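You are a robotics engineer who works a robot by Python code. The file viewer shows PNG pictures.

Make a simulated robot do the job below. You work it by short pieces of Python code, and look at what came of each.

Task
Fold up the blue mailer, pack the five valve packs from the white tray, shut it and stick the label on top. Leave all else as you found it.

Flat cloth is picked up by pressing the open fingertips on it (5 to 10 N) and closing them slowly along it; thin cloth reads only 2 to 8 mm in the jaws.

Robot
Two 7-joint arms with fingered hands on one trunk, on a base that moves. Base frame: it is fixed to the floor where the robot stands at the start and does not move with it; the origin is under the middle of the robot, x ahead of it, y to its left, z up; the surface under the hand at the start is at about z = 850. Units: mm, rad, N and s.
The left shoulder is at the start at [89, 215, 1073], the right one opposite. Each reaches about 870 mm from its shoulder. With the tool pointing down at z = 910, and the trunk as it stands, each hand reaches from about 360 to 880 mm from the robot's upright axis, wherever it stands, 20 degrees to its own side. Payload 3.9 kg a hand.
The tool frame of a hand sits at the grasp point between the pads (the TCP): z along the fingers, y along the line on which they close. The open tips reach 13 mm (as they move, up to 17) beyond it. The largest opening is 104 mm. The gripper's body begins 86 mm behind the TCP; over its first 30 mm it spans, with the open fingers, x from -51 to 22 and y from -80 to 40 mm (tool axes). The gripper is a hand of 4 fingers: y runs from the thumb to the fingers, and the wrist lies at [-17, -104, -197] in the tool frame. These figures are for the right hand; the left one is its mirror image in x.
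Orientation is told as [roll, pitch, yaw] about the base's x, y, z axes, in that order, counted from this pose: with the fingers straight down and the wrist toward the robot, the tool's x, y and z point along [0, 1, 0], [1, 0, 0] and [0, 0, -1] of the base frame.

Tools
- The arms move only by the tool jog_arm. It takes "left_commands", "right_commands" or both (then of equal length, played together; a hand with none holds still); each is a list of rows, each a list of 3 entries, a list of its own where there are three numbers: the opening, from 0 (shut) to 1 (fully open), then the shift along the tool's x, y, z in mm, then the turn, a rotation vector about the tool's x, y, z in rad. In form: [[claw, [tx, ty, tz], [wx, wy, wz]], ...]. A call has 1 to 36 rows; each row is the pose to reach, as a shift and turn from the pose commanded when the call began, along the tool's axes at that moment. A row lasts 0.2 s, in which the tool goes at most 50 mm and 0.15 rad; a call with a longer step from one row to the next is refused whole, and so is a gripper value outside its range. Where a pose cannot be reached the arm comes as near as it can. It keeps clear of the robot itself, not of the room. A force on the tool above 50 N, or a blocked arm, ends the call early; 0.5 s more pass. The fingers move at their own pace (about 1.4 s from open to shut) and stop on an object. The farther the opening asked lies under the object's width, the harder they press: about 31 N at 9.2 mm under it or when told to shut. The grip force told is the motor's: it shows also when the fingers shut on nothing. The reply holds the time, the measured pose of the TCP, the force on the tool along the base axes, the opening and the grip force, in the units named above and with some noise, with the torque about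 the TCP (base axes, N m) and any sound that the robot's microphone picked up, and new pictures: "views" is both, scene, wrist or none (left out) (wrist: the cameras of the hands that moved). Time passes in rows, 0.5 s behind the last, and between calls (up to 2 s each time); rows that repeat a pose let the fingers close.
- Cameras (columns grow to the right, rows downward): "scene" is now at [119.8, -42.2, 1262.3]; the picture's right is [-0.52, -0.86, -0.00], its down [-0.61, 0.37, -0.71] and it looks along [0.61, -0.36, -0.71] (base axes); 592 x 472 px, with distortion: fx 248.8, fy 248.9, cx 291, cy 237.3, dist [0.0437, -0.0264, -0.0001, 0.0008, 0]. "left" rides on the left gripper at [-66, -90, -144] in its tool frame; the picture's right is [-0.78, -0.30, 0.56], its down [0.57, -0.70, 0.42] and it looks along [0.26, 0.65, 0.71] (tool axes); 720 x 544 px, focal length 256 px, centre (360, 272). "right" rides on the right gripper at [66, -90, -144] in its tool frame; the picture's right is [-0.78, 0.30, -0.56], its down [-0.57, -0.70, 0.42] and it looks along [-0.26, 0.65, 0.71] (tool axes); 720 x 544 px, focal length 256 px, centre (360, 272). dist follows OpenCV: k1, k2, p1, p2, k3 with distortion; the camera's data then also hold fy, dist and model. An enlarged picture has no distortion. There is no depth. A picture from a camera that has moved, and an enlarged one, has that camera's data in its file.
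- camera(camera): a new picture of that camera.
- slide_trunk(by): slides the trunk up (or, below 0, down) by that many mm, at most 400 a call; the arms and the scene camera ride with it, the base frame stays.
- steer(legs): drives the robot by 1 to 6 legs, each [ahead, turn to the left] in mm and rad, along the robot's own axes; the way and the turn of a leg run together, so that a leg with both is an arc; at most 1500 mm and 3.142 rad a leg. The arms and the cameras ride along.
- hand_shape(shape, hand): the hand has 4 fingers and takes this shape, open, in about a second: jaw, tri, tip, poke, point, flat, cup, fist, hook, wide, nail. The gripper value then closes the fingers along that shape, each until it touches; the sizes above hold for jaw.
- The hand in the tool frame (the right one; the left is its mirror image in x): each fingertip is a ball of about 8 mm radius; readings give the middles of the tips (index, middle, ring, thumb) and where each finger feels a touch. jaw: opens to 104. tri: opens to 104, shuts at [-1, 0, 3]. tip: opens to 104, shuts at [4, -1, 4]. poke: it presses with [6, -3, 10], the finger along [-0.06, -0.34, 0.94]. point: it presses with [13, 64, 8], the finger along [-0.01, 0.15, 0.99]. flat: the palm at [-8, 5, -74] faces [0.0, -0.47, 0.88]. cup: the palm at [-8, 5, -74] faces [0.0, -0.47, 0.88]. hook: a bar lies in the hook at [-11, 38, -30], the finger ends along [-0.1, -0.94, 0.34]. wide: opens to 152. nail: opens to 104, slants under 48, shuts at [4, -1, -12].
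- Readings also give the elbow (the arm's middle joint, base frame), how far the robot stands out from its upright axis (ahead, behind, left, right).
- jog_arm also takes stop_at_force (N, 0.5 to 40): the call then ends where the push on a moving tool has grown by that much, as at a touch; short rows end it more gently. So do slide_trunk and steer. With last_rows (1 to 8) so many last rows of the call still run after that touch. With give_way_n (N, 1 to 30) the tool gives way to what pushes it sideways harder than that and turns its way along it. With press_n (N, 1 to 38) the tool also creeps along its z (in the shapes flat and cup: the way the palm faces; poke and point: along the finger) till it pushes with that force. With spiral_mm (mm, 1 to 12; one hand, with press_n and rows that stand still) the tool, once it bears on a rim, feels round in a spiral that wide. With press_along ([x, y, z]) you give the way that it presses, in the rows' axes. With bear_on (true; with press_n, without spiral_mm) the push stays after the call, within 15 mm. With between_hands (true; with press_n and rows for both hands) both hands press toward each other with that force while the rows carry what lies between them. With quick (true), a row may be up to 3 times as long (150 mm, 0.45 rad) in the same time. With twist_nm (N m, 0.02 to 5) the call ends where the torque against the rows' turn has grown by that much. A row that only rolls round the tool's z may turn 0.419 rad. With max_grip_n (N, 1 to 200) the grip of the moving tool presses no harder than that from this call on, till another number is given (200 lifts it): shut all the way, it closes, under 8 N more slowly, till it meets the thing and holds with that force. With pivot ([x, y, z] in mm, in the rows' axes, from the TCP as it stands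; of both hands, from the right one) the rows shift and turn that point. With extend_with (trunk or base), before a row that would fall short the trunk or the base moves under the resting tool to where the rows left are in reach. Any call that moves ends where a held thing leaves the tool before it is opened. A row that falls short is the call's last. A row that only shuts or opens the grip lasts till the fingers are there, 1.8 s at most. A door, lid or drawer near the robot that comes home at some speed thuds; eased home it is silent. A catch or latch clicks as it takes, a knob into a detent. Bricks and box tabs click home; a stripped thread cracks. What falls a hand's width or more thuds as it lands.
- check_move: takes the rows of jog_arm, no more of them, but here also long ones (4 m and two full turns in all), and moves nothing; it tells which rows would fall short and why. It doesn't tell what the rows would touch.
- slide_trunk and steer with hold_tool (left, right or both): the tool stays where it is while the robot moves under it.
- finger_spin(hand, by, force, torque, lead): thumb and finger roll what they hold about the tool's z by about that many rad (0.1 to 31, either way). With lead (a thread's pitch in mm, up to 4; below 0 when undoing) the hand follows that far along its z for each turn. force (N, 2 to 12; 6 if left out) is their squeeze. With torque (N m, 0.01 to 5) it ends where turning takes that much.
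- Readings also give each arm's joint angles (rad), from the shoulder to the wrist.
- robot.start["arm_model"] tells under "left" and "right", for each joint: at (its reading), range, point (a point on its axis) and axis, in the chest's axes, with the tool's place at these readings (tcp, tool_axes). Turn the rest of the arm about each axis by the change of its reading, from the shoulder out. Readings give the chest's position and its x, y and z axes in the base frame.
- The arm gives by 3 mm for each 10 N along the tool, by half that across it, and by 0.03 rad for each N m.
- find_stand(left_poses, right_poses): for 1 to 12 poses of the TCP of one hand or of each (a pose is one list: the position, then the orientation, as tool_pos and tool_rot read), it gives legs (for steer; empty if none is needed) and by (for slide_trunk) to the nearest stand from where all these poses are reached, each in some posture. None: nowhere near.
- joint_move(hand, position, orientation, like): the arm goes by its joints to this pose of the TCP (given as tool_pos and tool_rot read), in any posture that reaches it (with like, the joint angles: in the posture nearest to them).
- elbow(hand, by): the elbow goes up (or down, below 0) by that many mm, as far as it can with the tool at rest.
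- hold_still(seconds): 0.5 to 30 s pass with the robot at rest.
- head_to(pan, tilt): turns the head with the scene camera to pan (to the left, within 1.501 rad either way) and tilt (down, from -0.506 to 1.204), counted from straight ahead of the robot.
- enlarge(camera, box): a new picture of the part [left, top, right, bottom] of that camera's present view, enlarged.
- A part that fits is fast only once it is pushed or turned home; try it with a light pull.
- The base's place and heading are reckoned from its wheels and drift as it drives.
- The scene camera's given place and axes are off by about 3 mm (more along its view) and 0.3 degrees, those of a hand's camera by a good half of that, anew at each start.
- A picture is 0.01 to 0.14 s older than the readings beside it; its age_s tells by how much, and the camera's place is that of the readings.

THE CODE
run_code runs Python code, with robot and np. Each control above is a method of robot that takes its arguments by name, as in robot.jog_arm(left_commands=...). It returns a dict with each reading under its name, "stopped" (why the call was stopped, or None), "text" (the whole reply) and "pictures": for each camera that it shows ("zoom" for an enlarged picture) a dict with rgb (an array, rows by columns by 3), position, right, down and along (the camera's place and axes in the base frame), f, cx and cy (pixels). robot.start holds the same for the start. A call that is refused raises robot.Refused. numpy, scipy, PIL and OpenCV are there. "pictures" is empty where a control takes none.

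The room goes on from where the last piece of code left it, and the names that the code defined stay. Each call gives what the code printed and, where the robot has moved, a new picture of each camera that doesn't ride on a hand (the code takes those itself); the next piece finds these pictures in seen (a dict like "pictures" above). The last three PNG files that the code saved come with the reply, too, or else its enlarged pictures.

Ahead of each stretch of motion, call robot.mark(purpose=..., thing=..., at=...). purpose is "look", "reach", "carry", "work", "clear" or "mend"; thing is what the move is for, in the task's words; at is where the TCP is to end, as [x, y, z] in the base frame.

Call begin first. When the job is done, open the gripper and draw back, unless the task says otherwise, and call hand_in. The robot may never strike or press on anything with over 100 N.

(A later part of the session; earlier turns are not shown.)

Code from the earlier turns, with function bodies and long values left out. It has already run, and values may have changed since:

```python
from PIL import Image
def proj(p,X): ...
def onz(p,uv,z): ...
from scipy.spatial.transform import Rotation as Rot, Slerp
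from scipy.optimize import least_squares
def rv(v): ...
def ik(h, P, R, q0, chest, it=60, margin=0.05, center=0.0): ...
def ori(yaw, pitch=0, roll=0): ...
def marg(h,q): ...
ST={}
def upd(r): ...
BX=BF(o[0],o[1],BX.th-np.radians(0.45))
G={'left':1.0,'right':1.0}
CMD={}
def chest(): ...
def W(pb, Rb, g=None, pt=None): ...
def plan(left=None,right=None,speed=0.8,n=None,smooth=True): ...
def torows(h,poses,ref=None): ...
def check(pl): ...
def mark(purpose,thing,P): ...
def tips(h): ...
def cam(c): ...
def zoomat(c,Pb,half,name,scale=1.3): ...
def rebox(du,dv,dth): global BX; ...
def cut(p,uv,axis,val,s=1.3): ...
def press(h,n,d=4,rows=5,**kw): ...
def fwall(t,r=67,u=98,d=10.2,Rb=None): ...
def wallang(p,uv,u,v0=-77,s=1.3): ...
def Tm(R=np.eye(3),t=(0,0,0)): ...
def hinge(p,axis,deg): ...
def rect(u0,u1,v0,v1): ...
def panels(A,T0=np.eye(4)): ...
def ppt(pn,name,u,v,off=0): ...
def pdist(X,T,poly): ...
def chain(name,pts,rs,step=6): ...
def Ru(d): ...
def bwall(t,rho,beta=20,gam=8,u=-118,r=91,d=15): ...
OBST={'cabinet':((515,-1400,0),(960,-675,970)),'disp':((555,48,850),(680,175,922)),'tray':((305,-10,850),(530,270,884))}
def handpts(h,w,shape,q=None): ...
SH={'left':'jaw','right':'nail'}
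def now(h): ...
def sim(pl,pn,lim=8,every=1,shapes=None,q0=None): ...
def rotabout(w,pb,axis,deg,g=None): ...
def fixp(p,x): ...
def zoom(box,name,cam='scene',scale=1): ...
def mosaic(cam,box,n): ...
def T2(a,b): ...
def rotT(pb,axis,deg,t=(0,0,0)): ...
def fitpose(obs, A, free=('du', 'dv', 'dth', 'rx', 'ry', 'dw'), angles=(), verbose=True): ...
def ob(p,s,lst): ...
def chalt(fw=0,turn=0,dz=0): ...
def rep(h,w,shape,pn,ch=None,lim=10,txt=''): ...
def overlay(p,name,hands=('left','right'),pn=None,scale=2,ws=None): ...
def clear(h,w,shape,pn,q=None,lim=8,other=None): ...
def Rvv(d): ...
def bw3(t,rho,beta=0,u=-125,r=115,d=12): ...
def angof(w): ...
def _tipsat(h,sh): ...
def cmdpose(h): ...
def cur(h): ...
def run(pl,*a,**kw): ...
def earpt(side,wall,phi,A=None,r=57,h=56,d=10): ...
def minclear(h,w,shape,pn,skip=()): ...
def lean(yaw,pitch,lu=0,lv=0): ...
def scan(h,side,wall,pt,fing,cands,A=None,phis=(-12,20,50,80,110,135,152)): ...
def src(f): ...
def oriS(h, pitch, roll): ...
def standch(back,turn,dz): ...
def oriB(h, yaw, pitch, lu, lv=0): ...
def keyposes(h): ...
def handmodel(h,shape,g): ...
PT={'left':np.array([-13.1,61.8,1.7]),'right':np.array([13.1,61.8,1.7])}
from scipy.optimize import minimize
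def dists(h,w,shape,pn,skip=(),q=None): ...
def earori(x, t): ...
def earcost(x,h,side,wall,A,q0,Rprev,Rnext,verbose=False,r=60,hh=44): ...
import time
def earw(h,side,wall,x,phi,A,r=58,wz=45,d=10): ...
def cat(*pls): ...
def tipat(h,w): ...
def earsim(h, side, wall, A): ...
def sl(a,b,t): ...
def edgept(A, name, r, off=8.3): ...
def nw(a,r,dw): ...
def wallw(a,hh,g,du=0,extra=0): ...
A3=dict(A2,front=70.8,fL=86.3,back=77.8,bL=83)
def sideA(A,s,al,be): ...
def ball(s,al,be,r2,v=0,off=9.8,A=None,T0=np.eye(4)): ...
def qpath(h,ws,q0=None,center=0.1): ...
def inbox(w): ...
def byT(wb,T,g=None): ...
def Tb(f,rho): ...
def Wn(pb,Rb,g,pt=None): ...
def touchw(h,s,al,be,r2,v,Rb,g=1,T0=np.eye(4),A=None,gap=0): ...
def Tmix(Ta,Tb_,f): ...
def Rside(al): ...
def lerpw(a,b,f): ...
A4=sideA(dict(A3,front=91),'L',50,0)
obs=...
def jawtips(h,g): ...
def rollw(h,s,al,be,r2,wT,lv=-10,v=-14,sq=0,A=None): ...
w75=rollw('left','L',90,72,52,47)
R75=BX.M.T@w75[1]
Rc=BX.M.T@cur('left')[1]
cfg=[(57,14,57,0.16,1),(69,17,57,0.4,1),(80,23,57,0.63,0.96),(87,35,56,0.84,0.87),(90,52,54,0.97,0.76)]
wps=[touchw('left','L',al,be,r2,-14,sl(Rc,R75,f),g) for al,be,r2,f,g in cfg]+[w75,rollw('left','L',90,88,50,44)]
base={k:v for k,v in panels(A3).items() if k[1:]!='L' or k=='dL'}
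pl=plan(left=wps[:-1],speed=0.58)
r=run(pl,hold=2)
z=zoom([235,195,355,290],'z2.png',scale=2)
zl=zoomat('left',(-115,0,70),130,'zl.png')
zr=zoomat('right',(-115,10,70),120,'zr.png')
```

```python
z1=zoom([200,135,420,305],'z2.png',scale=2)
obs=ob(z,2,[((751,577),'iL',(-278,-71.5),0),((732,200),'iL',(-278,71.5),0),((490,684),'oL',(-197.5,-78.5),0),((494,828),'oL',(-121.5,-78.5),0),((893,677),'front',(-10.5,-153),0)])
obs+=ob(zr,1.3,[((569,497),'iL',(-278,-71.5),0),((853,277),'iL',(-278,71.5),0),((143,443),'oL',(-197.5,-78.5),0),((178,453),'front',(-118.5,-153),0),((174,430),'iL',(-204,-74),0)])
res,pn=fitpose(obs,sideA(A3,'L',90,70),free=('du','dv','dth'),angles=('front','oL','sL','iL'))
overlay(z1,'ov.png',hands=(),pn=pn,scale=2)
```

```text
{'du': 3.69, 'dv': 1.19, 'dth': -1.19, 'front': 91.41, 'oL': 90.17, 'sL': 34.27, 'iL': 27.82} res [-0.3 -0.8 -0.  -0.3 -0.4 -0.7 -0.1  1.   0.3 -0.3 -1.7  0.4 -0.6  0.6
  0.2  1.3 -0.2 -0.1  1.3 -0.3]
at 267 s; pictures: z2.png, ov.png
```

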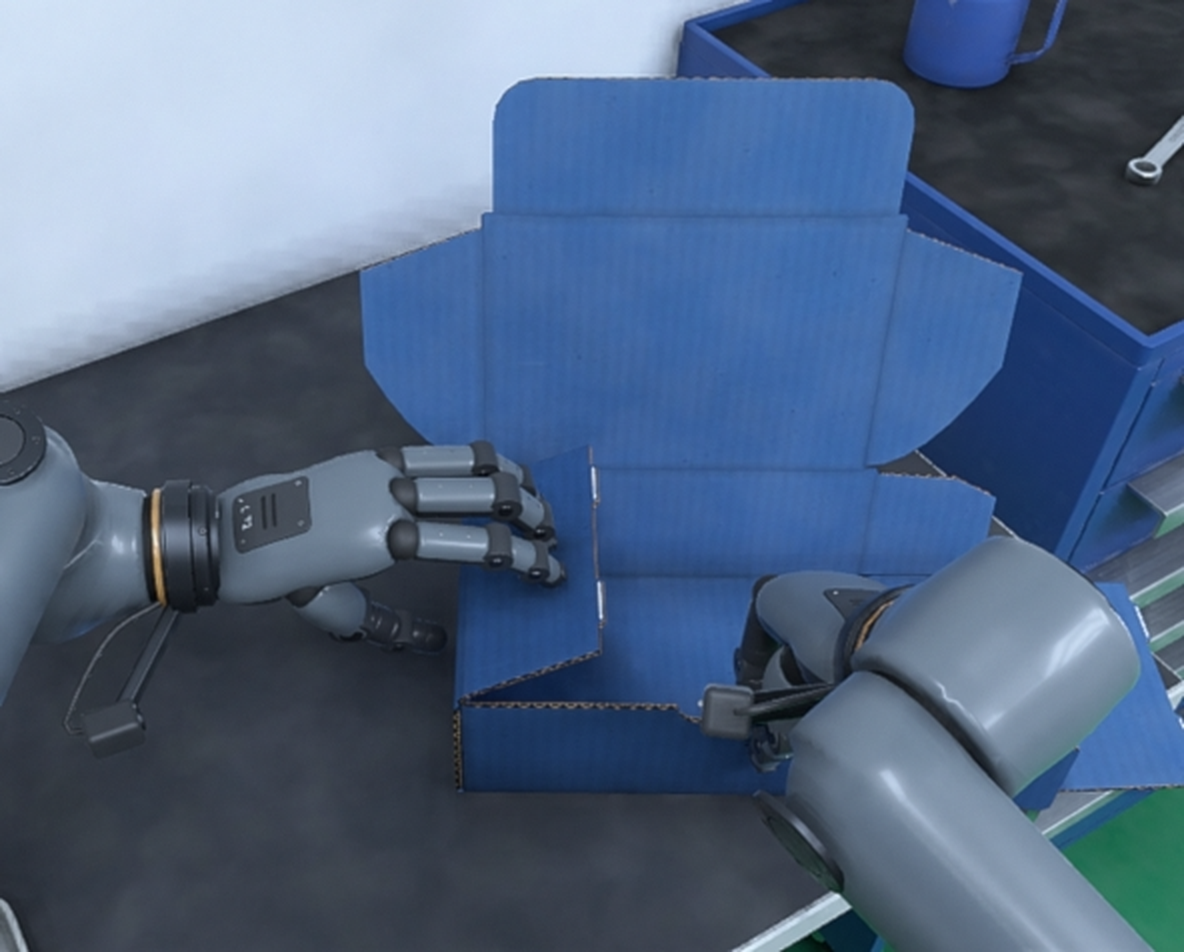

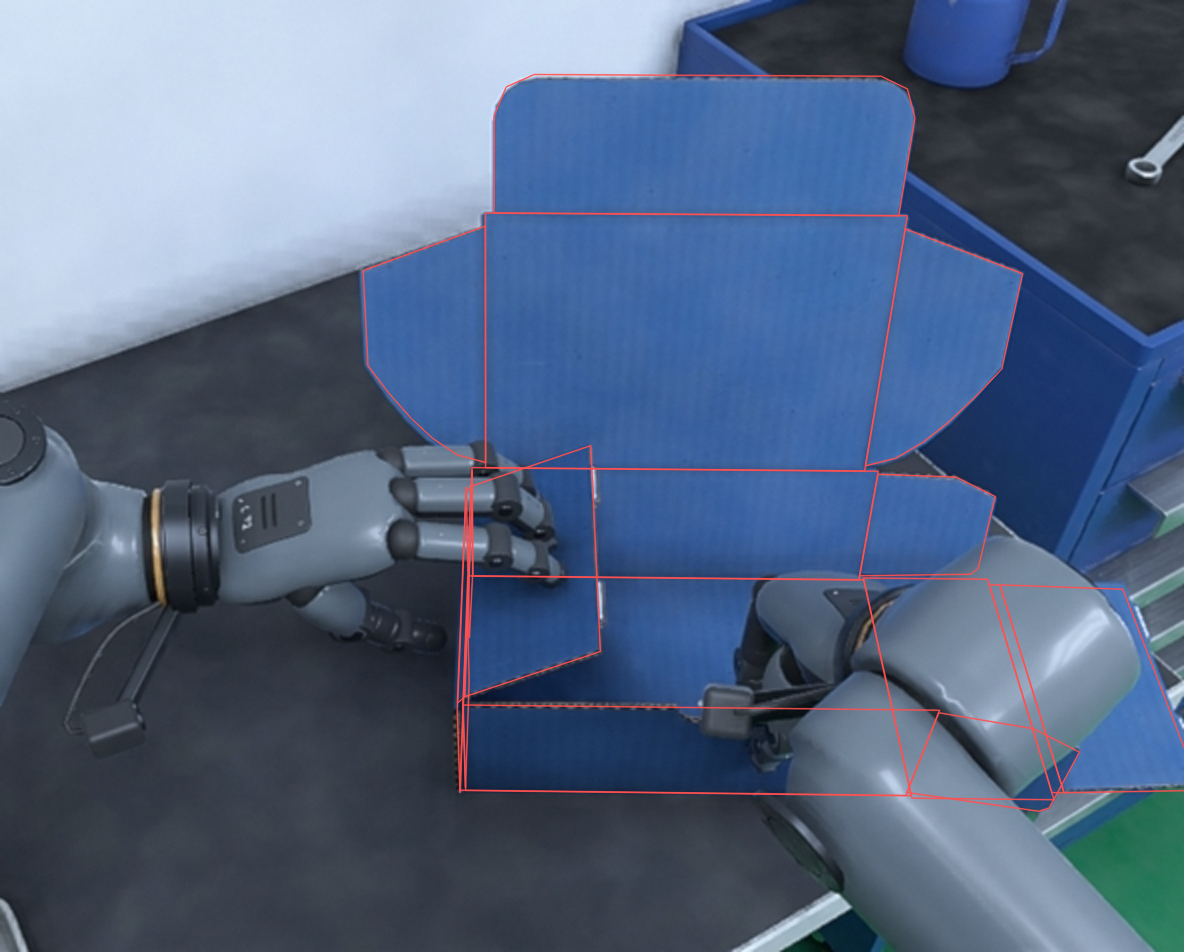

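```python
rebox(3.3,1.0,-1.1)
def jawtips(h,g):
    b=4*g*(1-g);m=np.array([-1,1,1]) if h=='left' else np.ones(3)
    return np.array([7+5*g,8+51.5*g,3.7-0.7*g+1.0*b])*m,np.array([0,-9-51*g,3-2*g+1.0*b])*m
wps=[rollw('left','L',90,be,r2,wT) for be,r2,wT in[(80,51,45),(97,49,42),(114,47,40),(130,45,39)]]
Pr,Rr=cur('right')
pl=plan(left=wps,right=[(Pr+BX.M@np.array([0,-1.0,0]),Rr,0)],speed=0.3)
print(len(pl['left']));sim(pl,{k:v for k,v in base.items() if k!='front'},lim=20,every=3)
mark('work','left inner wall of the blue mailer',wps[-1][0])
r=run(pl,hold=2);print(r['left_fingertips'],np.round(tips('left')))
z=zoom([235,165,395,290],'z2.png',scale=2)
zr=zoomat('right',(-105,10,60),130,'zr.png')
zl=zoomat('left',(-115,0,60),130,'zl.png')
```

```text
BX [ 492.31469451 -376.00628799  850.        ] -29.169999999999998
13
12 l   [ 0.55  0.45 -0.52  1.52  1.47 -1.06 -1.15]
12 r   [ 0.19  0.69 -0.66  2.09  0.24 -1.26  0.93]
t 270.1 stopped: None
  > left joints allow a turn about the tool's z of: [2.443, -1.222]
  > right joints allow a turn about the tool's z of: [1.222, -4.014]
  left box [-106.2   -7.1   69.5] F [-5.1 -0.9 23.2] open 55.9 grip 5.0 q [ 0.49  0.32 -0.35  1.53  1.36 -1.2  -1.17]
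     left_mean force [1.73, 4.69, 23.18]
     left_touch [[-14.0, 41.7, 11.3], [6.7, 39.1, 13.3], None, None]
  right box [ 35.  -74.8  49.6] F [4.8 2.5 5.5] open 0.0 grip 28.0 q [ 0.1   0.49 -0.53  2.08  0.15 -1.31  0.74]
     right_mean force [0.46, -5.83, 5.38]
     right_touch [[6.7, 0.7, 3.8], [-11.2, 0.1, 3.1], [-29.6, -0.6, 0.1], [-1.0, -2.1, 3.1]]
[[-11.1, 40.3, 3.0], [11.1, 39.3, 3.1], [32.4, 32.6, -0.5], [0.0, -32.5, 2.6]] [[ -67.  -18.   81.]
 [ -70.    4.   85.]
 [ -79.   25.   89.]
 [-135.   -6.   54.]]
at 273 s; pictures: scene, z2.png, zr.png, zl.png
```

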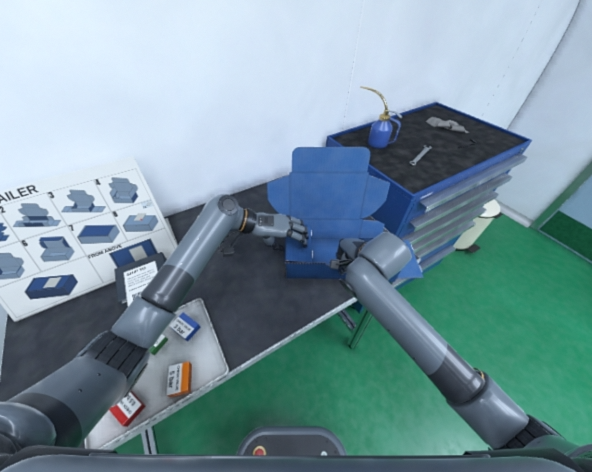

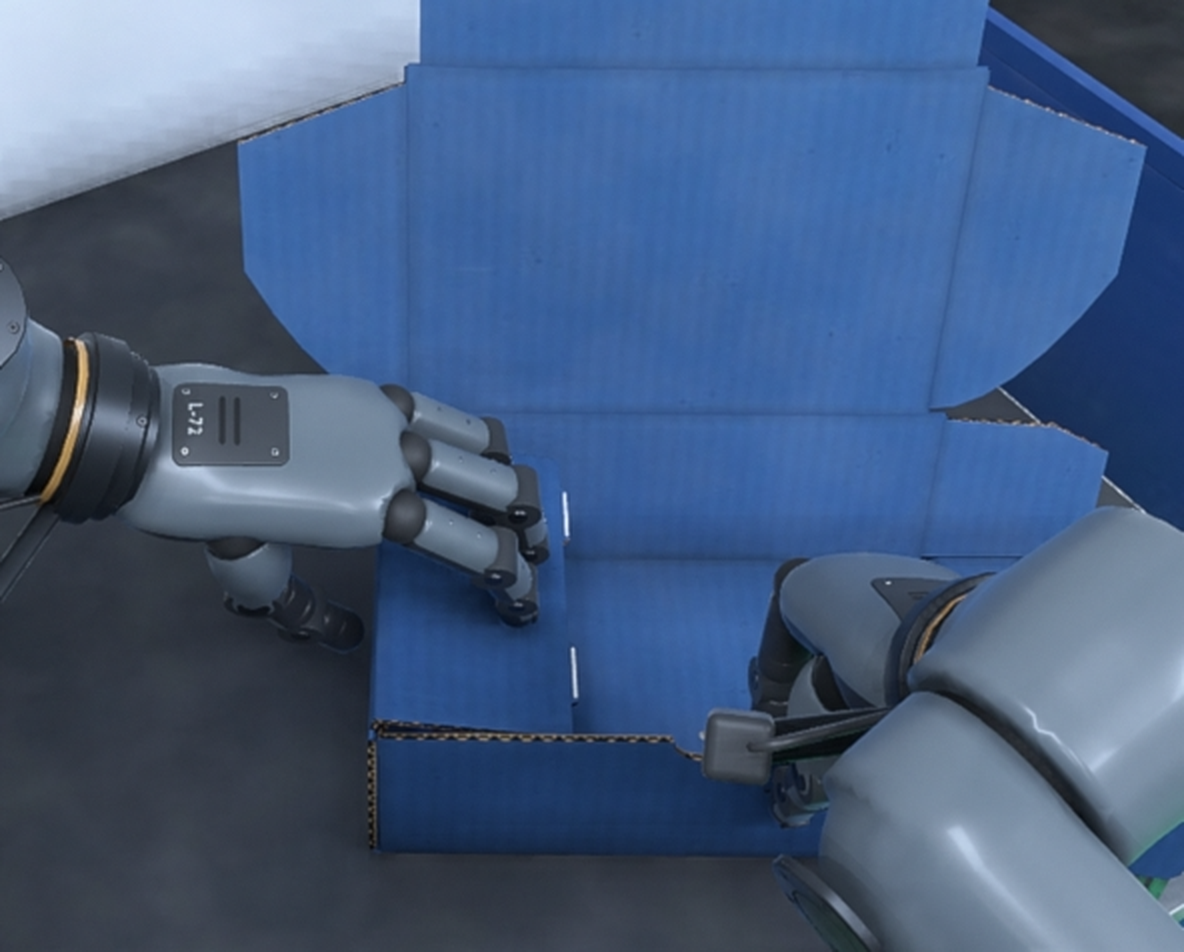

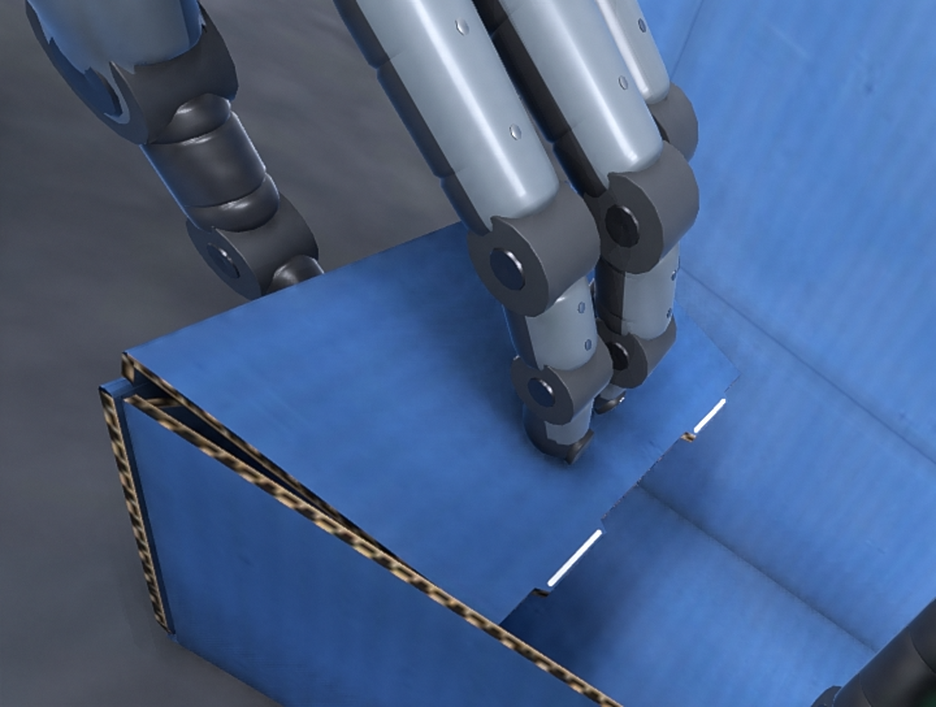

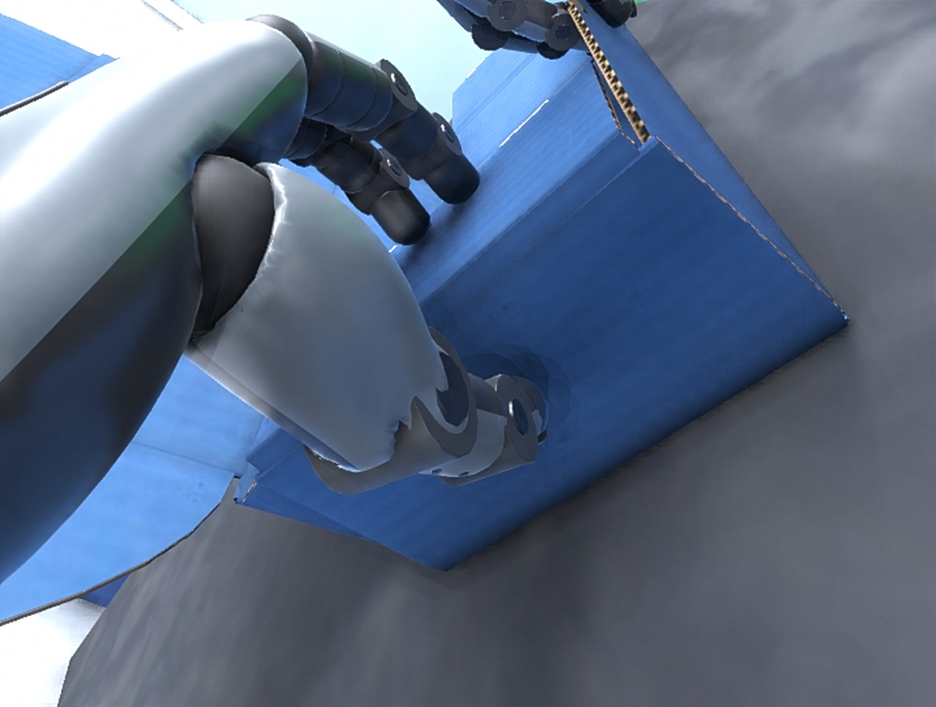

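```python
w=rollw('left','L',90,112,48,42)
mark('mend','left inner wall of the blue mailer: ease the jam',w[0])
r=run(plan(left=[w],n=4),hold=2)
z=zoom([235,165,435,315],'z2.png',scale=2)
A5=dict(A3,front=90,back=75,oL=90,sL=5,iL=95,fL=90,bL=90)
overlay(z,'ov.png',hands=(),pn=panels(A5),scale=2)
```

```text
t 274.6 stopped: None
  > left joints allow a turn about the tool's z of: [2.443, -1.222]
  left box [-101.    -8.4   68.2] F [-0.7  0.8 11.1] open 54.5 grip 0.0 q [ 0.46  0.3  -0.31  1.52  1.43 -1.19 -1.23]
     left_mean force [1.13, 1.54, 10.98]
     left_touch [[-11.7, 34.9, 9.9], [6.5, 34.1, 13.0], None, None]
  right box [ 35.1 -74.8  49.5] F [1.4 1.8 5.7] open 0.0 grip 28.2 q [ 0.1   0.49 -0.53  2.08  0.15 -1.32  0.74]
     right_mean force [0.42, -3.21, 5.76]
     right_touch [[7.0, 0.4, 4.2], [-11.5, -0.1, 3.2], [-30.3, -0.3, 0.4], [0.7, -2.5, 2.6]]
at 275 s; pictures: scene, z2.png, ov.png
```

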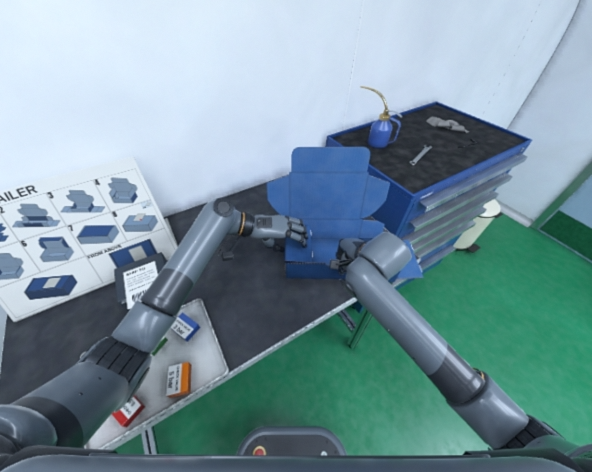

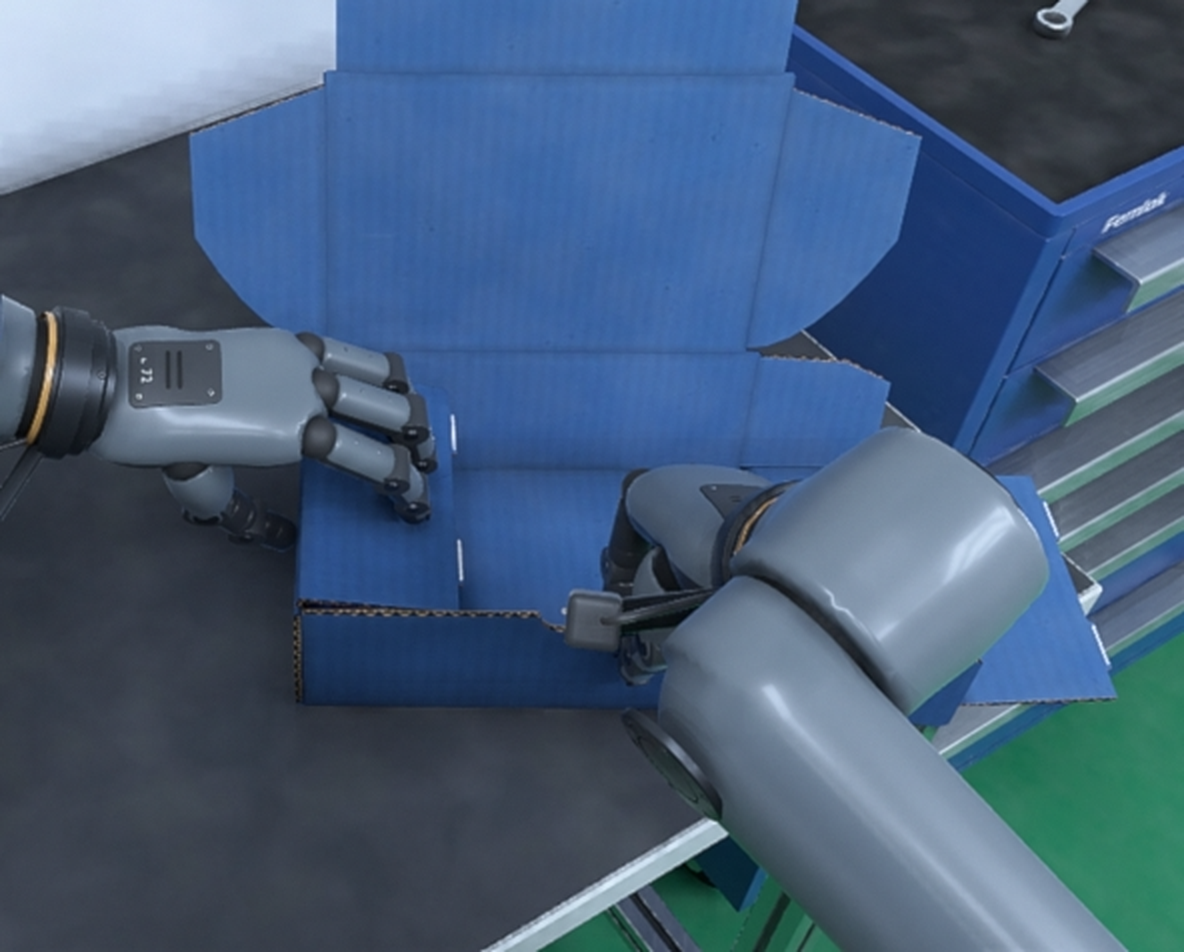

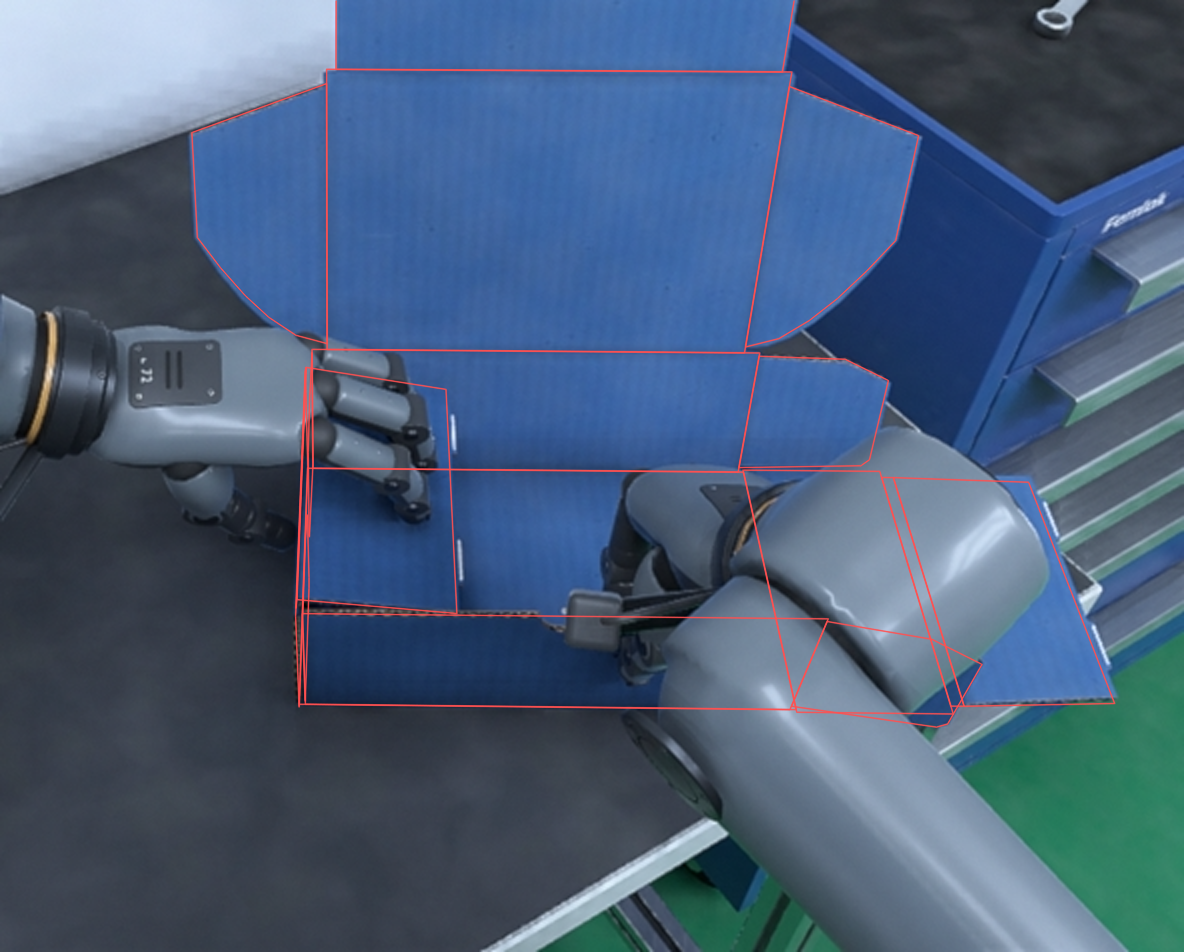

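```python
rebox(0,0.3,0.3)
A5=dict(A5,front=78)
PT['right']=np.array([12.2,57.6,2.8])
def earcost2(x,h,side,wall,A,q0,Rprev,Rnext,shape,verbose=False):
    c=0;q=np.array(q0)
    for phi in(-14,30,70,110,150):
        pn=panels(dict(A,**{wall+side:phi if phi>0 else A[wall+side]}))
        pn={k:pn[k] for k in('front','back','lid','d'+side,'f'+side,'b'+side,'o'+side)}
        w=earw(h,side,wall,x,phi,A,r=57);D=dists(h,w,shape,pn,skip=[(wall+side,'index0'),(wall+side,'index1')])
        q,ep,er=ik(h,w[0],w[1],q,chest(),it=18,center=0.1)
        for k,(d,n_) in D.items(): c+=max(0,(12 if k==wall+side else 22)-d)**2/100
        c+=ep/5+er*20+max(0,0.45-marg(h,q))**2*30+max(0,q[5]+0.5)**2*10
        if verbose: print(phi,{kk+'/'+v[1]:round(v[0]) for kk,v in D.items() if v[0]<22},np.round(q,2))
    R1,R2=earori(x,0),earori(x,1);ang=lambda a,b:Rot.from_matrix(a.T@b).magnitude()
    return c+0.5*(ang(R1,R2)**2+ang(Rprev,R1)**2+ang(R2,Rnext)**2)
qR=ST['right_joint angles'];t0=time.time()
opt=dict(maxfev=170,xtol=0.5,ftol=0.01,direc=np.eye(6)*10)
s=minimize(earcost2,[-20,-10,10,-20,-25,20],args=('right','R','f',A5,qR,ori(0),ori(-20,-30,40),'tip'),method='Powell',options=opt);xfR=s.x;print(np.round(xfR),s.fun)
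earcost2(xfR,'right','R','f',A5,qR,ori(0),ori(0),'tip',True)
A6=dict(A5,fR=87)
s=minimize(earcost2,[-20,-35,45,-20,-20,30],args=('right','R','b',A6,qR,earori(xfR,1),ori(0),'tip'),method='Powell',options=opt);xbR=s.x;print(np.round(xbR),s.fun)
earcost2(xbR,'right','R','b',A6,qR,ori(0),ori(0),'tip',True);print(time.time()-t0)
```

```text
BX [ 492.57664773 -376.15250875  850.        ] -28.869999999999997
[ 23.   6.  25.  28. -23.  39.] 0.7638812005515044
-14 {'fR/index0': 12} [-0.36  0.99  0.05  2.06  1.53 -0.87 -0.22]
30 {'fR/index0': 10} [-0.08  1.03 -0.09  1.88  1.57 -1.02 -0.1 ]
70 {'fR/index0': 13} [ 0.16  1.02 -0.25  1.75  1.57 -1.13  0.02]
110 {'fR/index0': 14} [ 0.31  0.98 -0.38  1.7   1.56 -1.21  0.16]
150 {'front/middle0': 21, 'fR/index0': 15} [ 0.38  0.98 -0.46  1.73  1.6  -1.28  0.3 ]
[ -2. -30.  31. -10. -31.  27.] 1.2755583055045496
-14 {'cabinet/palm0': 21} [ 0.71  0.6  -0.21  1.07  1.08 -1.48  0.44]
30 {'bR/index0': 16} [ 0.52  0.71 -0.24  1.38  1.14 -1.47  0.6 ]
70 {'bR/index0': 15} [ 0.42  0.8  -0.3   1.61  1.17 -1.43  0.77]
110 {'front/thumb0': 21, 'fR/middle0': 18, 'bR/index0': 14} [ 0.43  0.83 -0.42  1.7   1.15 -1.37  0.93]
150 {'back/index1': 20, 'lid/index1': 20, 'fR/ring0': 19, 'bR/index2': 5} [ 0.55  0.8  -0.54  1.65  1.13 -1.34  1.03]
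53.0176796913147
at 275 s; pictures: none, as the robot has not moved
```

```python
Pb,Rb,_=inbox((*cur('right'),0));PR=PT['right']
Rs0=earori(xfR,0);wst=earw('right','R','f',xfR,-32,A5,r=60);print(np.round(tipat('right',wst)))
wps=[W(Pb+[0,-1,4],Rb,0.22),W(Pb+[2,-8,28],Rb,0.45),W((62,-118,100),sl(Rb,Rs0,0.3),0.7),W((140,-130,112),sl(Rb,Rs0,0.9),0.95,pt=PR)]
pl=plan(right=wps,speed=0.75)
print([np.round(BX.inv(w[0])).tolist() for w in pl['right']])
sim(pl,panels(dict(A5,front=84)),lim=10);check(pl)
print(clear('right',(wps[-1][0],wps[-1][1],1),'jaw',panels(A5),lim=30))
```

```text
[ 164. -127.   45.]
[[33.0, -76.0, 46.0], [33.0, -76.0, 48.0], [33.0, -77.0, 54.0], [35.0, -82.0, 71.0], [42.0, -95.0, 87.0], [60.0, -116.0, 100.0], [87.0, -137.0, 102.0], [117.0, -155.0, 104.0], [144.0, -168.0, 104.0], [163.0, -175.0, 105.0], [172.0, -179.0, 105.0]]
0 r front/thumb0:-6 front/thumb1:2 front/index0:6 front/middle0:6 front/ring:7  
1 r front/thumb0:-1 front/thumb1:5  
2 r front/thumb0:7  
6 r front/ring:6  
10 r   [-0.46  0.93  0.19  2.34  1.34 -0.99  0.05]
rows [11]
every row is in reach
right fingertips at the last pose, as now bent (base frame): [[259.0, -433.0, 954.0], [258.0, -450.0, 948.0], [256.0, -469.0, 943.0], [245.0, -438.0, 951.0]]
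fR/ring:21
at 275 s; pictures: scene
```

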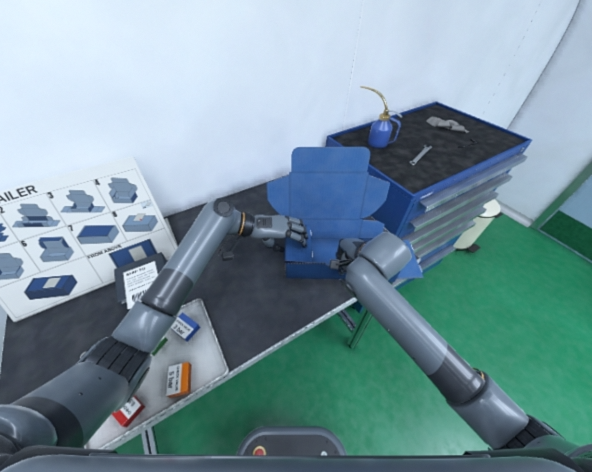

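```python
wps[2]=W((55,-106,108),sl(Rb,Rs0,0.22),0.68);wps[3]=W((145,-128,114),sl(Rb,Rs0,0.9),0.95,pt=PR)
pl=plan(right=wps,speed=0.75);sim(pl,panels(dict(A5,front=80)),lim=12,every=1)
mark('reach','right ears of the blue mailer',wst[0])
r=run(pl)
r=upd(robot.hand_shape(shape='tip',hand='right'));SH['right']='tip';CMD['right']=None;G['right']=1
print(r['right_fingertips'])
z=zoom([235,165,435,315],'z2.png',scale=2)
overlay(z,'ov.png',hands=(),pn=panels(A5),scale=2)
```

```text
0 r front/thumb0:-9 front/thumb1:-3 front/index0:9 front/middle0:9 front/ring:9  
1 r front/thumb0:-4 front/thumb1:0  
2 r front/thumb0:4 front/thumb1:6  
10 r   [-0.45  0.92  0.2   2.33  1.35 -1.01  0.04]
t 278.7 stopped: None
  > right joints allow a turn about the tool's z of: [2.443, -3.316]
  left box [-100.5   -8.3   68.2] F [-0.3 -0.9 11.6] open 53.6 grip 0.1 q [ 0.46  0.3  -0.32  1.52  1.43 -1.19 -1.23]
     left_touch [[-12.9, 34.2, 9.7], None, None, None]
  right box [ 178.8 -178.1  106. ] F [ 0.6 -0.3  0.5] open 94.3 grip 0.1 q [-0.39  0.69  0.24  2.33  1.25 -1.21 -0.02]
[[11.2, 57.7, 3.4], [-11.0, -3.5, -43.9], [-29.8, -6.8, -48.9], [0.0, -59.9, 0.9]]
at 280 s; pictures: scene, z2.png, ov.png
```

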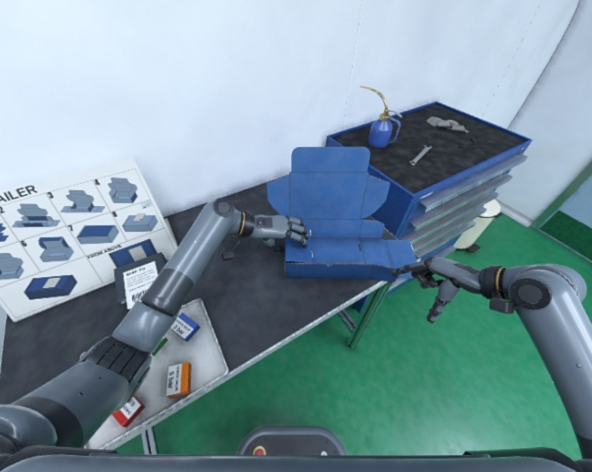

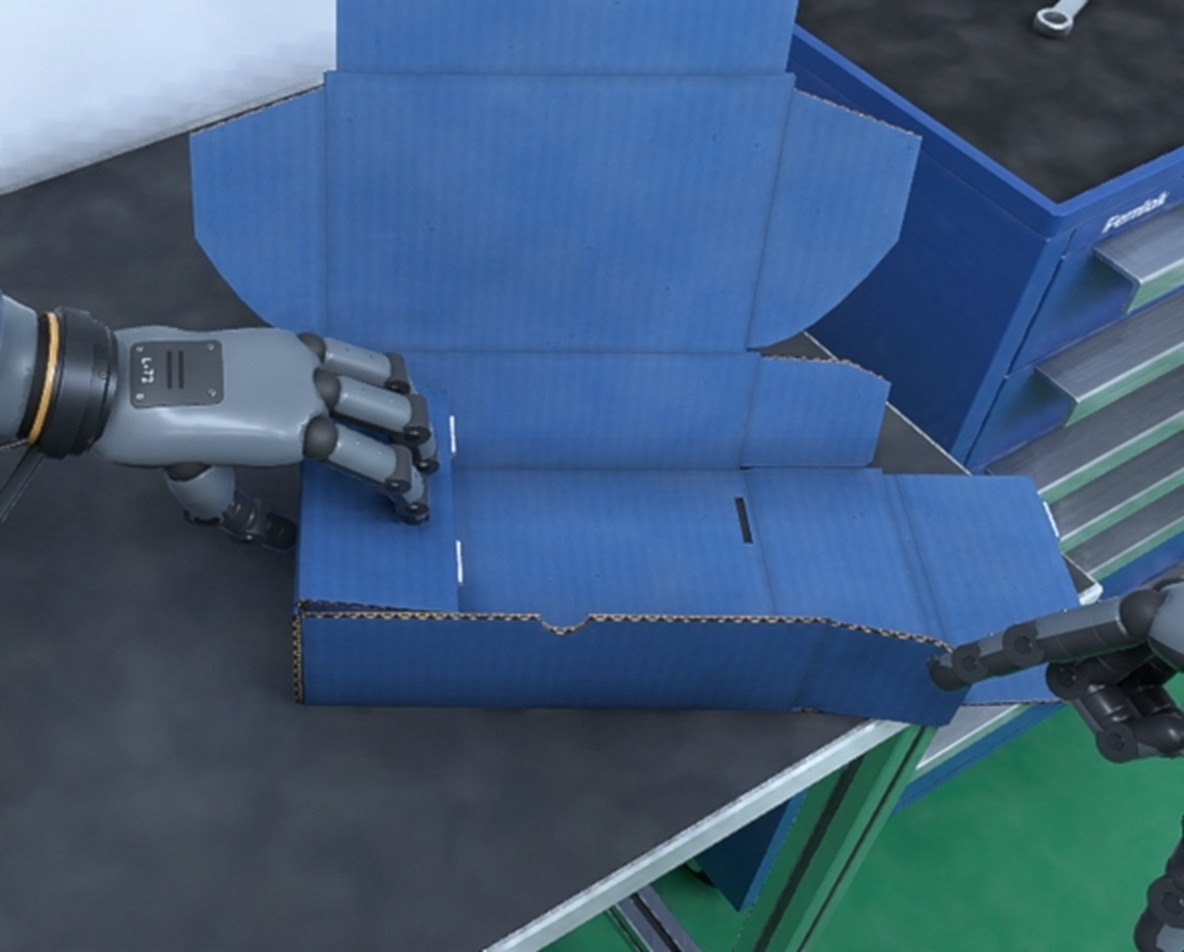

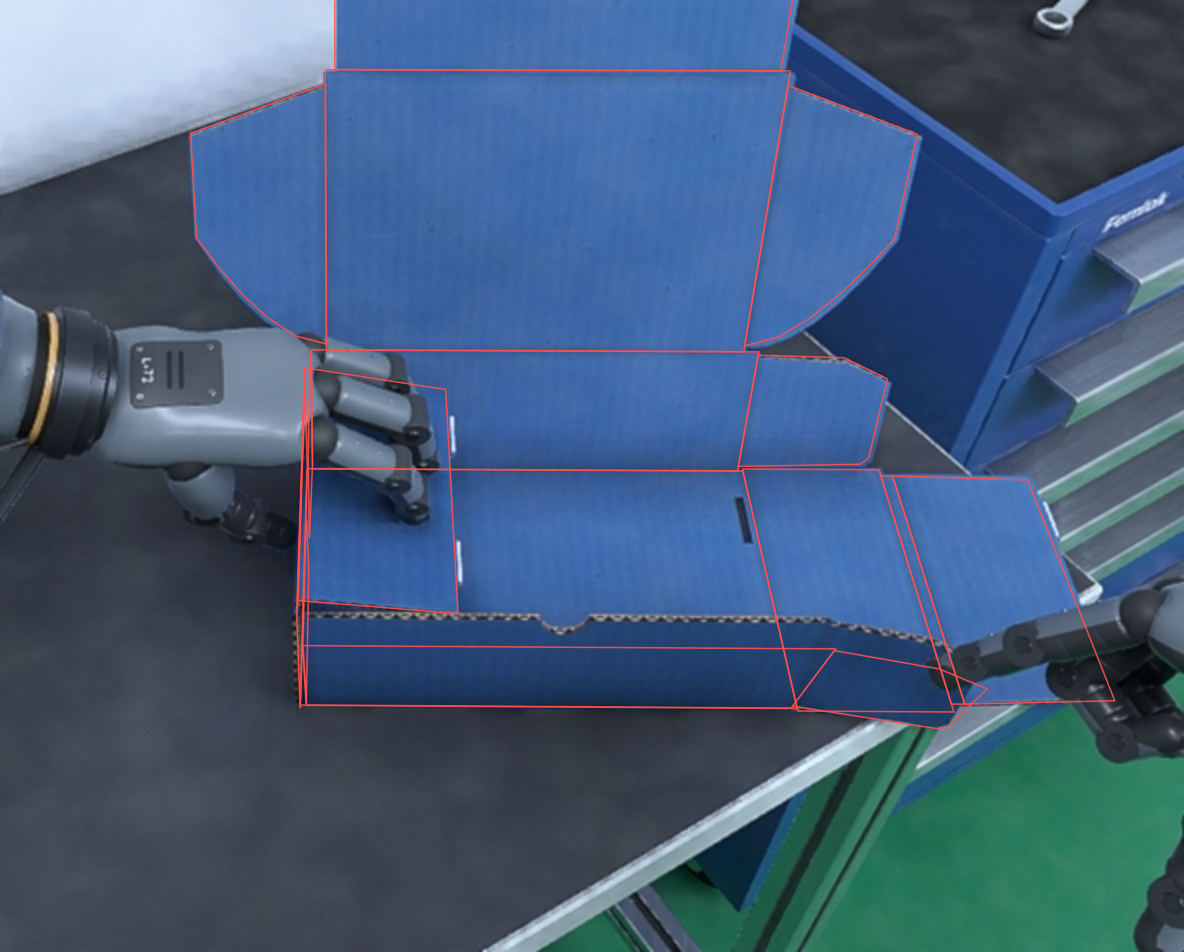

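```python
A5=dict(A5,front=88,fR=-12);PT['right']=PR=np.array([11.5,57.6,3.2])
wps=[earw('right','R','f',xfR,-34,A5,r=60,wz=62)]+[earw('right','R','f',xfR,p,A5,r=58 if p<70 else 56,wz=45) for p in(-12,15,35,55,75,95,115,135,157)]
pl=plan(right=wps,speed=0.38);fe=earsim('right','R','f',A5)
print(len(pl['right']),[np.round(tipat('right',w)).tolist() for w in pl['right']])
sim(pl,lambda i:fe(pl['right'][i]),lim=10,every=2);check(pl)
```

```text
17 [[147.0, -128.0, 109.0], [150.0, -127.0, 97.0], [155.0, -126.0, 80.0], [162.0, -121.0, 63.0], [169.0, -111.0, 50.0], [175.0, -94.0, 45.0], [177.0, -79.0, 45.0], [175.0, -63.0, 45.0], [169.0, -47.0, 45.0], [157.0, -35.0, 45.0], [143.0, -27.0, 45.0], [127.0, -22.0, 45.0], [110.0, -23.0, 45.0], [95.0, -27.0, 45.0], [82.0, -35.0, 45.0], [74.0, -43.0, 45.0], [71.0, -47.0, 45.0]]
4 r fR/index0:6 fR/index1:6  
6 r fR/index0:-3 fR/index1:-3  
8 r fR/index0:-1 fR/index1:0  
10 r fR/index0:-0 fR/index1:6  
12 r fR/index0:1  
14 r fR/index0:1  
16 r fR/index0:-9 fR/index1:-2 fR/middle0:7 fR/middle1:7 front/middle0:9 front/middle1:9  [ 0.4   1.   -0.49  1.74  1.61 -1.25  0.31]
rows [17]
every row is in reach
right fingertips at the last pose, as now bent (base frame): [[417.0, -414.0, 894.0], [369.0, -462.0, 939.0], [363.0, -482.0, 934.0], [306.0, -423.0, 933.0]]
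at 280 s; pictures: scene
```

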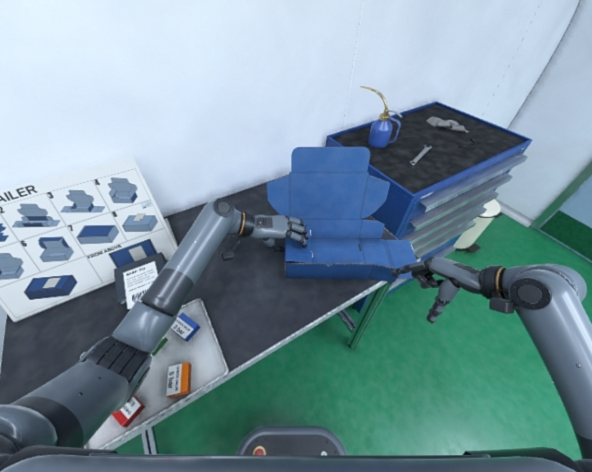

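```python
wf=[earw('right','R','f',xfR,-34,A5,r=60,wz=62)]+[earw('right','R','f',xfR,p,A5,r=58 if p<70 else 56,wz=46 if p<70 else 49) for p in(-12,15,35,55,75,95,115,135,156)]
pl1=plan(right=wf,speed=0.38)
sv=CMD['right'];CMD['right']=wf[-1][:2]
A6=dict(A5,fR=87);Ra=earori(xfR,1);Rb0=earori(xbR,0)
wb=[W((84,-18,54),Ra,1,pt=PR),W((118,22,76),sl(Ra,Rb0,0.35),1,pt=PR),W((172,68,88),sl(Ra,Rb0,0.8),1,pt=PR),W((181,108,80),Rb0,1,pt=PR),earw('right','R','b',xbR,-18,A6,r=60,wz=54)]
wb2=[earw('right','R','b',xbR,p,A6,r=58 if p<70 else 56,wz=46) for p in(-2,15,35,55,75,95,115,135,153)]
pl2=plan(right=wb+wb2,speed=0.42);CMD['right']=sv
fe=earsim('right','R','b',A6)
print(len(pl2['right']),[np.round(tipat('right',w)).tolist() for w in pl2['right']])
k0=[i for i,w in enumerate(pl2['right']) if tipat('right',w)[1]>105][-1]
sim(pl2,lambda i:fe(pl2['right'][i]) if i>k0 else panels(A6),lim=14,q0={'right':np.array([0.4,1.,-0.49,1.74,1.61,-1.25,0.31])})
print(robot.check_move(right_commands=torows('right',(pl1['right']+pl2['right'])[::2]))['text'])
```

```text
23 [[74.0, -40.0, 50.0], [79.0, -28.0, 52.0], [89.0, -10.0, 57.0], [100.0, 4.0, 65.0], [110.0, 14.0, 72.0], [123.0, 27.0, 78.0], [140.0, 38.0, 82.0], [157.0, 50.0, 86.0], [170.0, 64.0, 88.0], [177.0, 83.0, 86.0], [181.0, 104.0, 82.0], [177.0, 116.0, 68.0], [173.0, 116.0, 50.0], [176.0, 97.0, 46.0], [176.0, 76.0, 46.0], [169.0, 58.0, 46.0], [156.0, 43.0, 46.0], [138.0, 34.0, 46.0], [119.0, 30.0, 46.0], [100.0, 33.0, 46.0], [85.0, 41.0, 46.0], [77.0, 49.0, 46.0], [73.0, 53.0, 46.0]]
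0 r fR/middle1:-7 fR/middle2:-6 fR/middle0:-3 fR/ring:7  
1 r fR/middle1:-0 fR/middle2:2 fR/middle0:2 fR/ring:12  
9 r bR/index0:13  
10 r bR/index0:10  
11 r bR/index0:12 cabinet/middle2:13  
12 r cabinet/middle2:12 cabinet/palm:13  
13 r bR/index0:3 bR/index1:5  
14 r bR/index0:2 bR/index1:6  
15 r bR/index0:2 bR/index1:9  
16 r bR/index0:1 bR/index1:9  
17 r bR/index0:0 bR/index1:9  
18 r bR/index0:-0 bR/index1:8  
19 r bR/index0:-0 bR/index1:6  
20 r bR/index0:0 bR/index1:4 bR/index2:11  
21 r bR/index0:-7 bR/index1:-3 bR/index2:3  
22 r bR/index0:-9 bR/index1:-9 bR/index2:-2  [ 0.75  1.02 -0.88  1.66  1.36 -1.11  1.11]
every row is in reach
right fingertips at the last pose, as now bent (base frame): [[499.0, -466.0, 895.0], [445.0, -478.0, 954.0], [429.0, -491.0, 954.0], [411.0, -412.0, 952.0]]
at 280 s; pictures: scene
```

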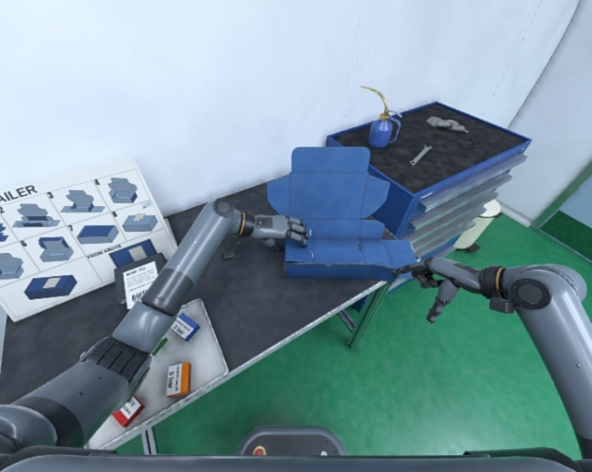

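```python
cc=onz(z,(1058/2,205/2),968);print(np.round(cc))
assert cc[1]<-668 and cc[0]>505
mark('work','front-right ear of the blue mailer',wf[-1][0])
r=run(pl1,hold=1,quiet=True);print(r['stopped'],r['right_force'])
zr=zoomat('right',(90,-50,40),120,'zr.png')
if not r['stopped']:
    mark('work','back-right ear of the blue mailer',wb2[-1][0])
    r=run(pl2,hold=2)
z=zoom([235,165,435,315],'z2.png',scale=2)
zr2=zoomat('right',(90,20,40),140,'zr2.png')
```

```text
[ 501. -704.  968.]
Traceback (most recent call last):
  File "code136", line 2, in <module>
    assert cc[1]<-668 and cc[0]>505
           ^^^^^^^^^^^^^^^^^^^^^^^^
AssertionError
at 280 s; pictures: none, as the robot has not moved
```

```python
print(np.round(onz(z1,(684/2,27/2),968)),np.round(onz(z1,(1147/2,346/2),968)),np.round(onz(z,(792/2,28/2),968)))
p=cam('right');Image.fromarray(p['rgb']).save('r.png');print(proj(p,np.array([[501,-704,968.],[515,-675,968]])))
```

```text
[ 950. -675.  968.] [ 495. -697.  968.] [ 703. -690.  968.]
[[561.58586328 217.02185054]
 [539.25957999 206.39716913]]
at 280 s; pictures: r.png
```

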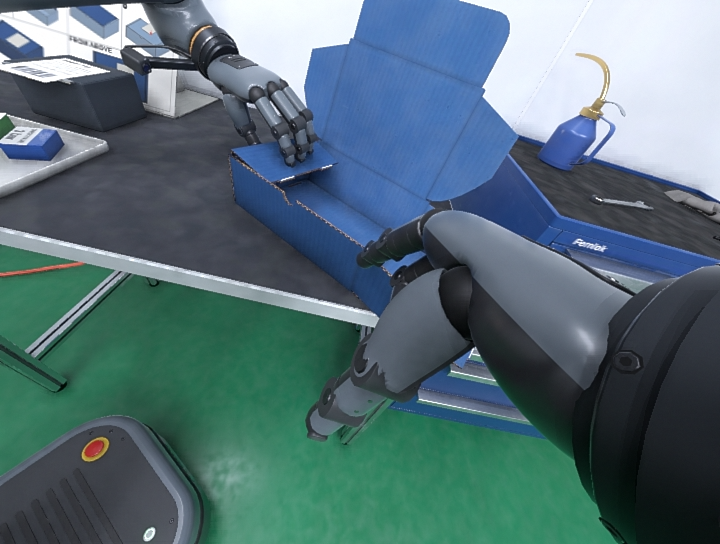

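```python
OBST['cabinet']=((495,-1400,0),(960,-693,970));OBST['handles']=((462,-1400,0),(500,-722,945))
qq=np.array([0.4,1.,-0.49,1.74,1.61,-1.25,0.31]);m=99
for w in pl2['right']:
    qq=ik('right',w[0],w[1],qq,chest(),center=0.1)[0];D=dists('right',w,'tip',{},q=qq);m=min(m,D['cabinet'][0],D['handles'][0])
print('cabinet clearance',round(m));assert m>15
mark('work','front-right ear of the blue mailer',wf[-1][0])
r=run(pl1,hold=1,quiet=True);print(r['stopped'],r['right_force'])
zr=zoomat('right',(90,-50,40),120,'zr.png')
if not r['stopped']:
    mark('work','back-right ear of the blue mailer',wb2[-1][0])
    r=run(pl2,hold=2)
z=zoom([235,165,435,315],'z2.png',scale=2)
zr2=zoomat('right',(90,20,40),140,'zr2.png')
```

```text
cabinet clearance 16
None [-0.2, -1.0, 1.0]
t 291.1 stopped: None
  > right joints allow a turn about the tool's z of: [1.745, -1.745]
  left box [-100.5   -7.7   66.6] F [ 0.7 -0.2 11.4] open 54.1 grip 0.0 q [ 0.46  0.3  -0.32  1.52  1.42 -1.18 -1.23]
     left_mean force [-0.35, -1.03, 10.26]
     left_touch [[-13.1, 34.1, 9.8], None, None, None]
  right box [75.6  0.7 73.7] F [0.4 0.1 0.3] open 101.7 grip 0.0 q [ 0.49  0.61 -0.36  1.62  0.96 -1.48  0.95]
     right_mean force [-0.57, -0.23, -0.07]
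     right_touch [[16.9, 62.7, 7.9], None, None, None]
at 291 s; pictures: scene, zr.png, z2.png, zr2.png
```

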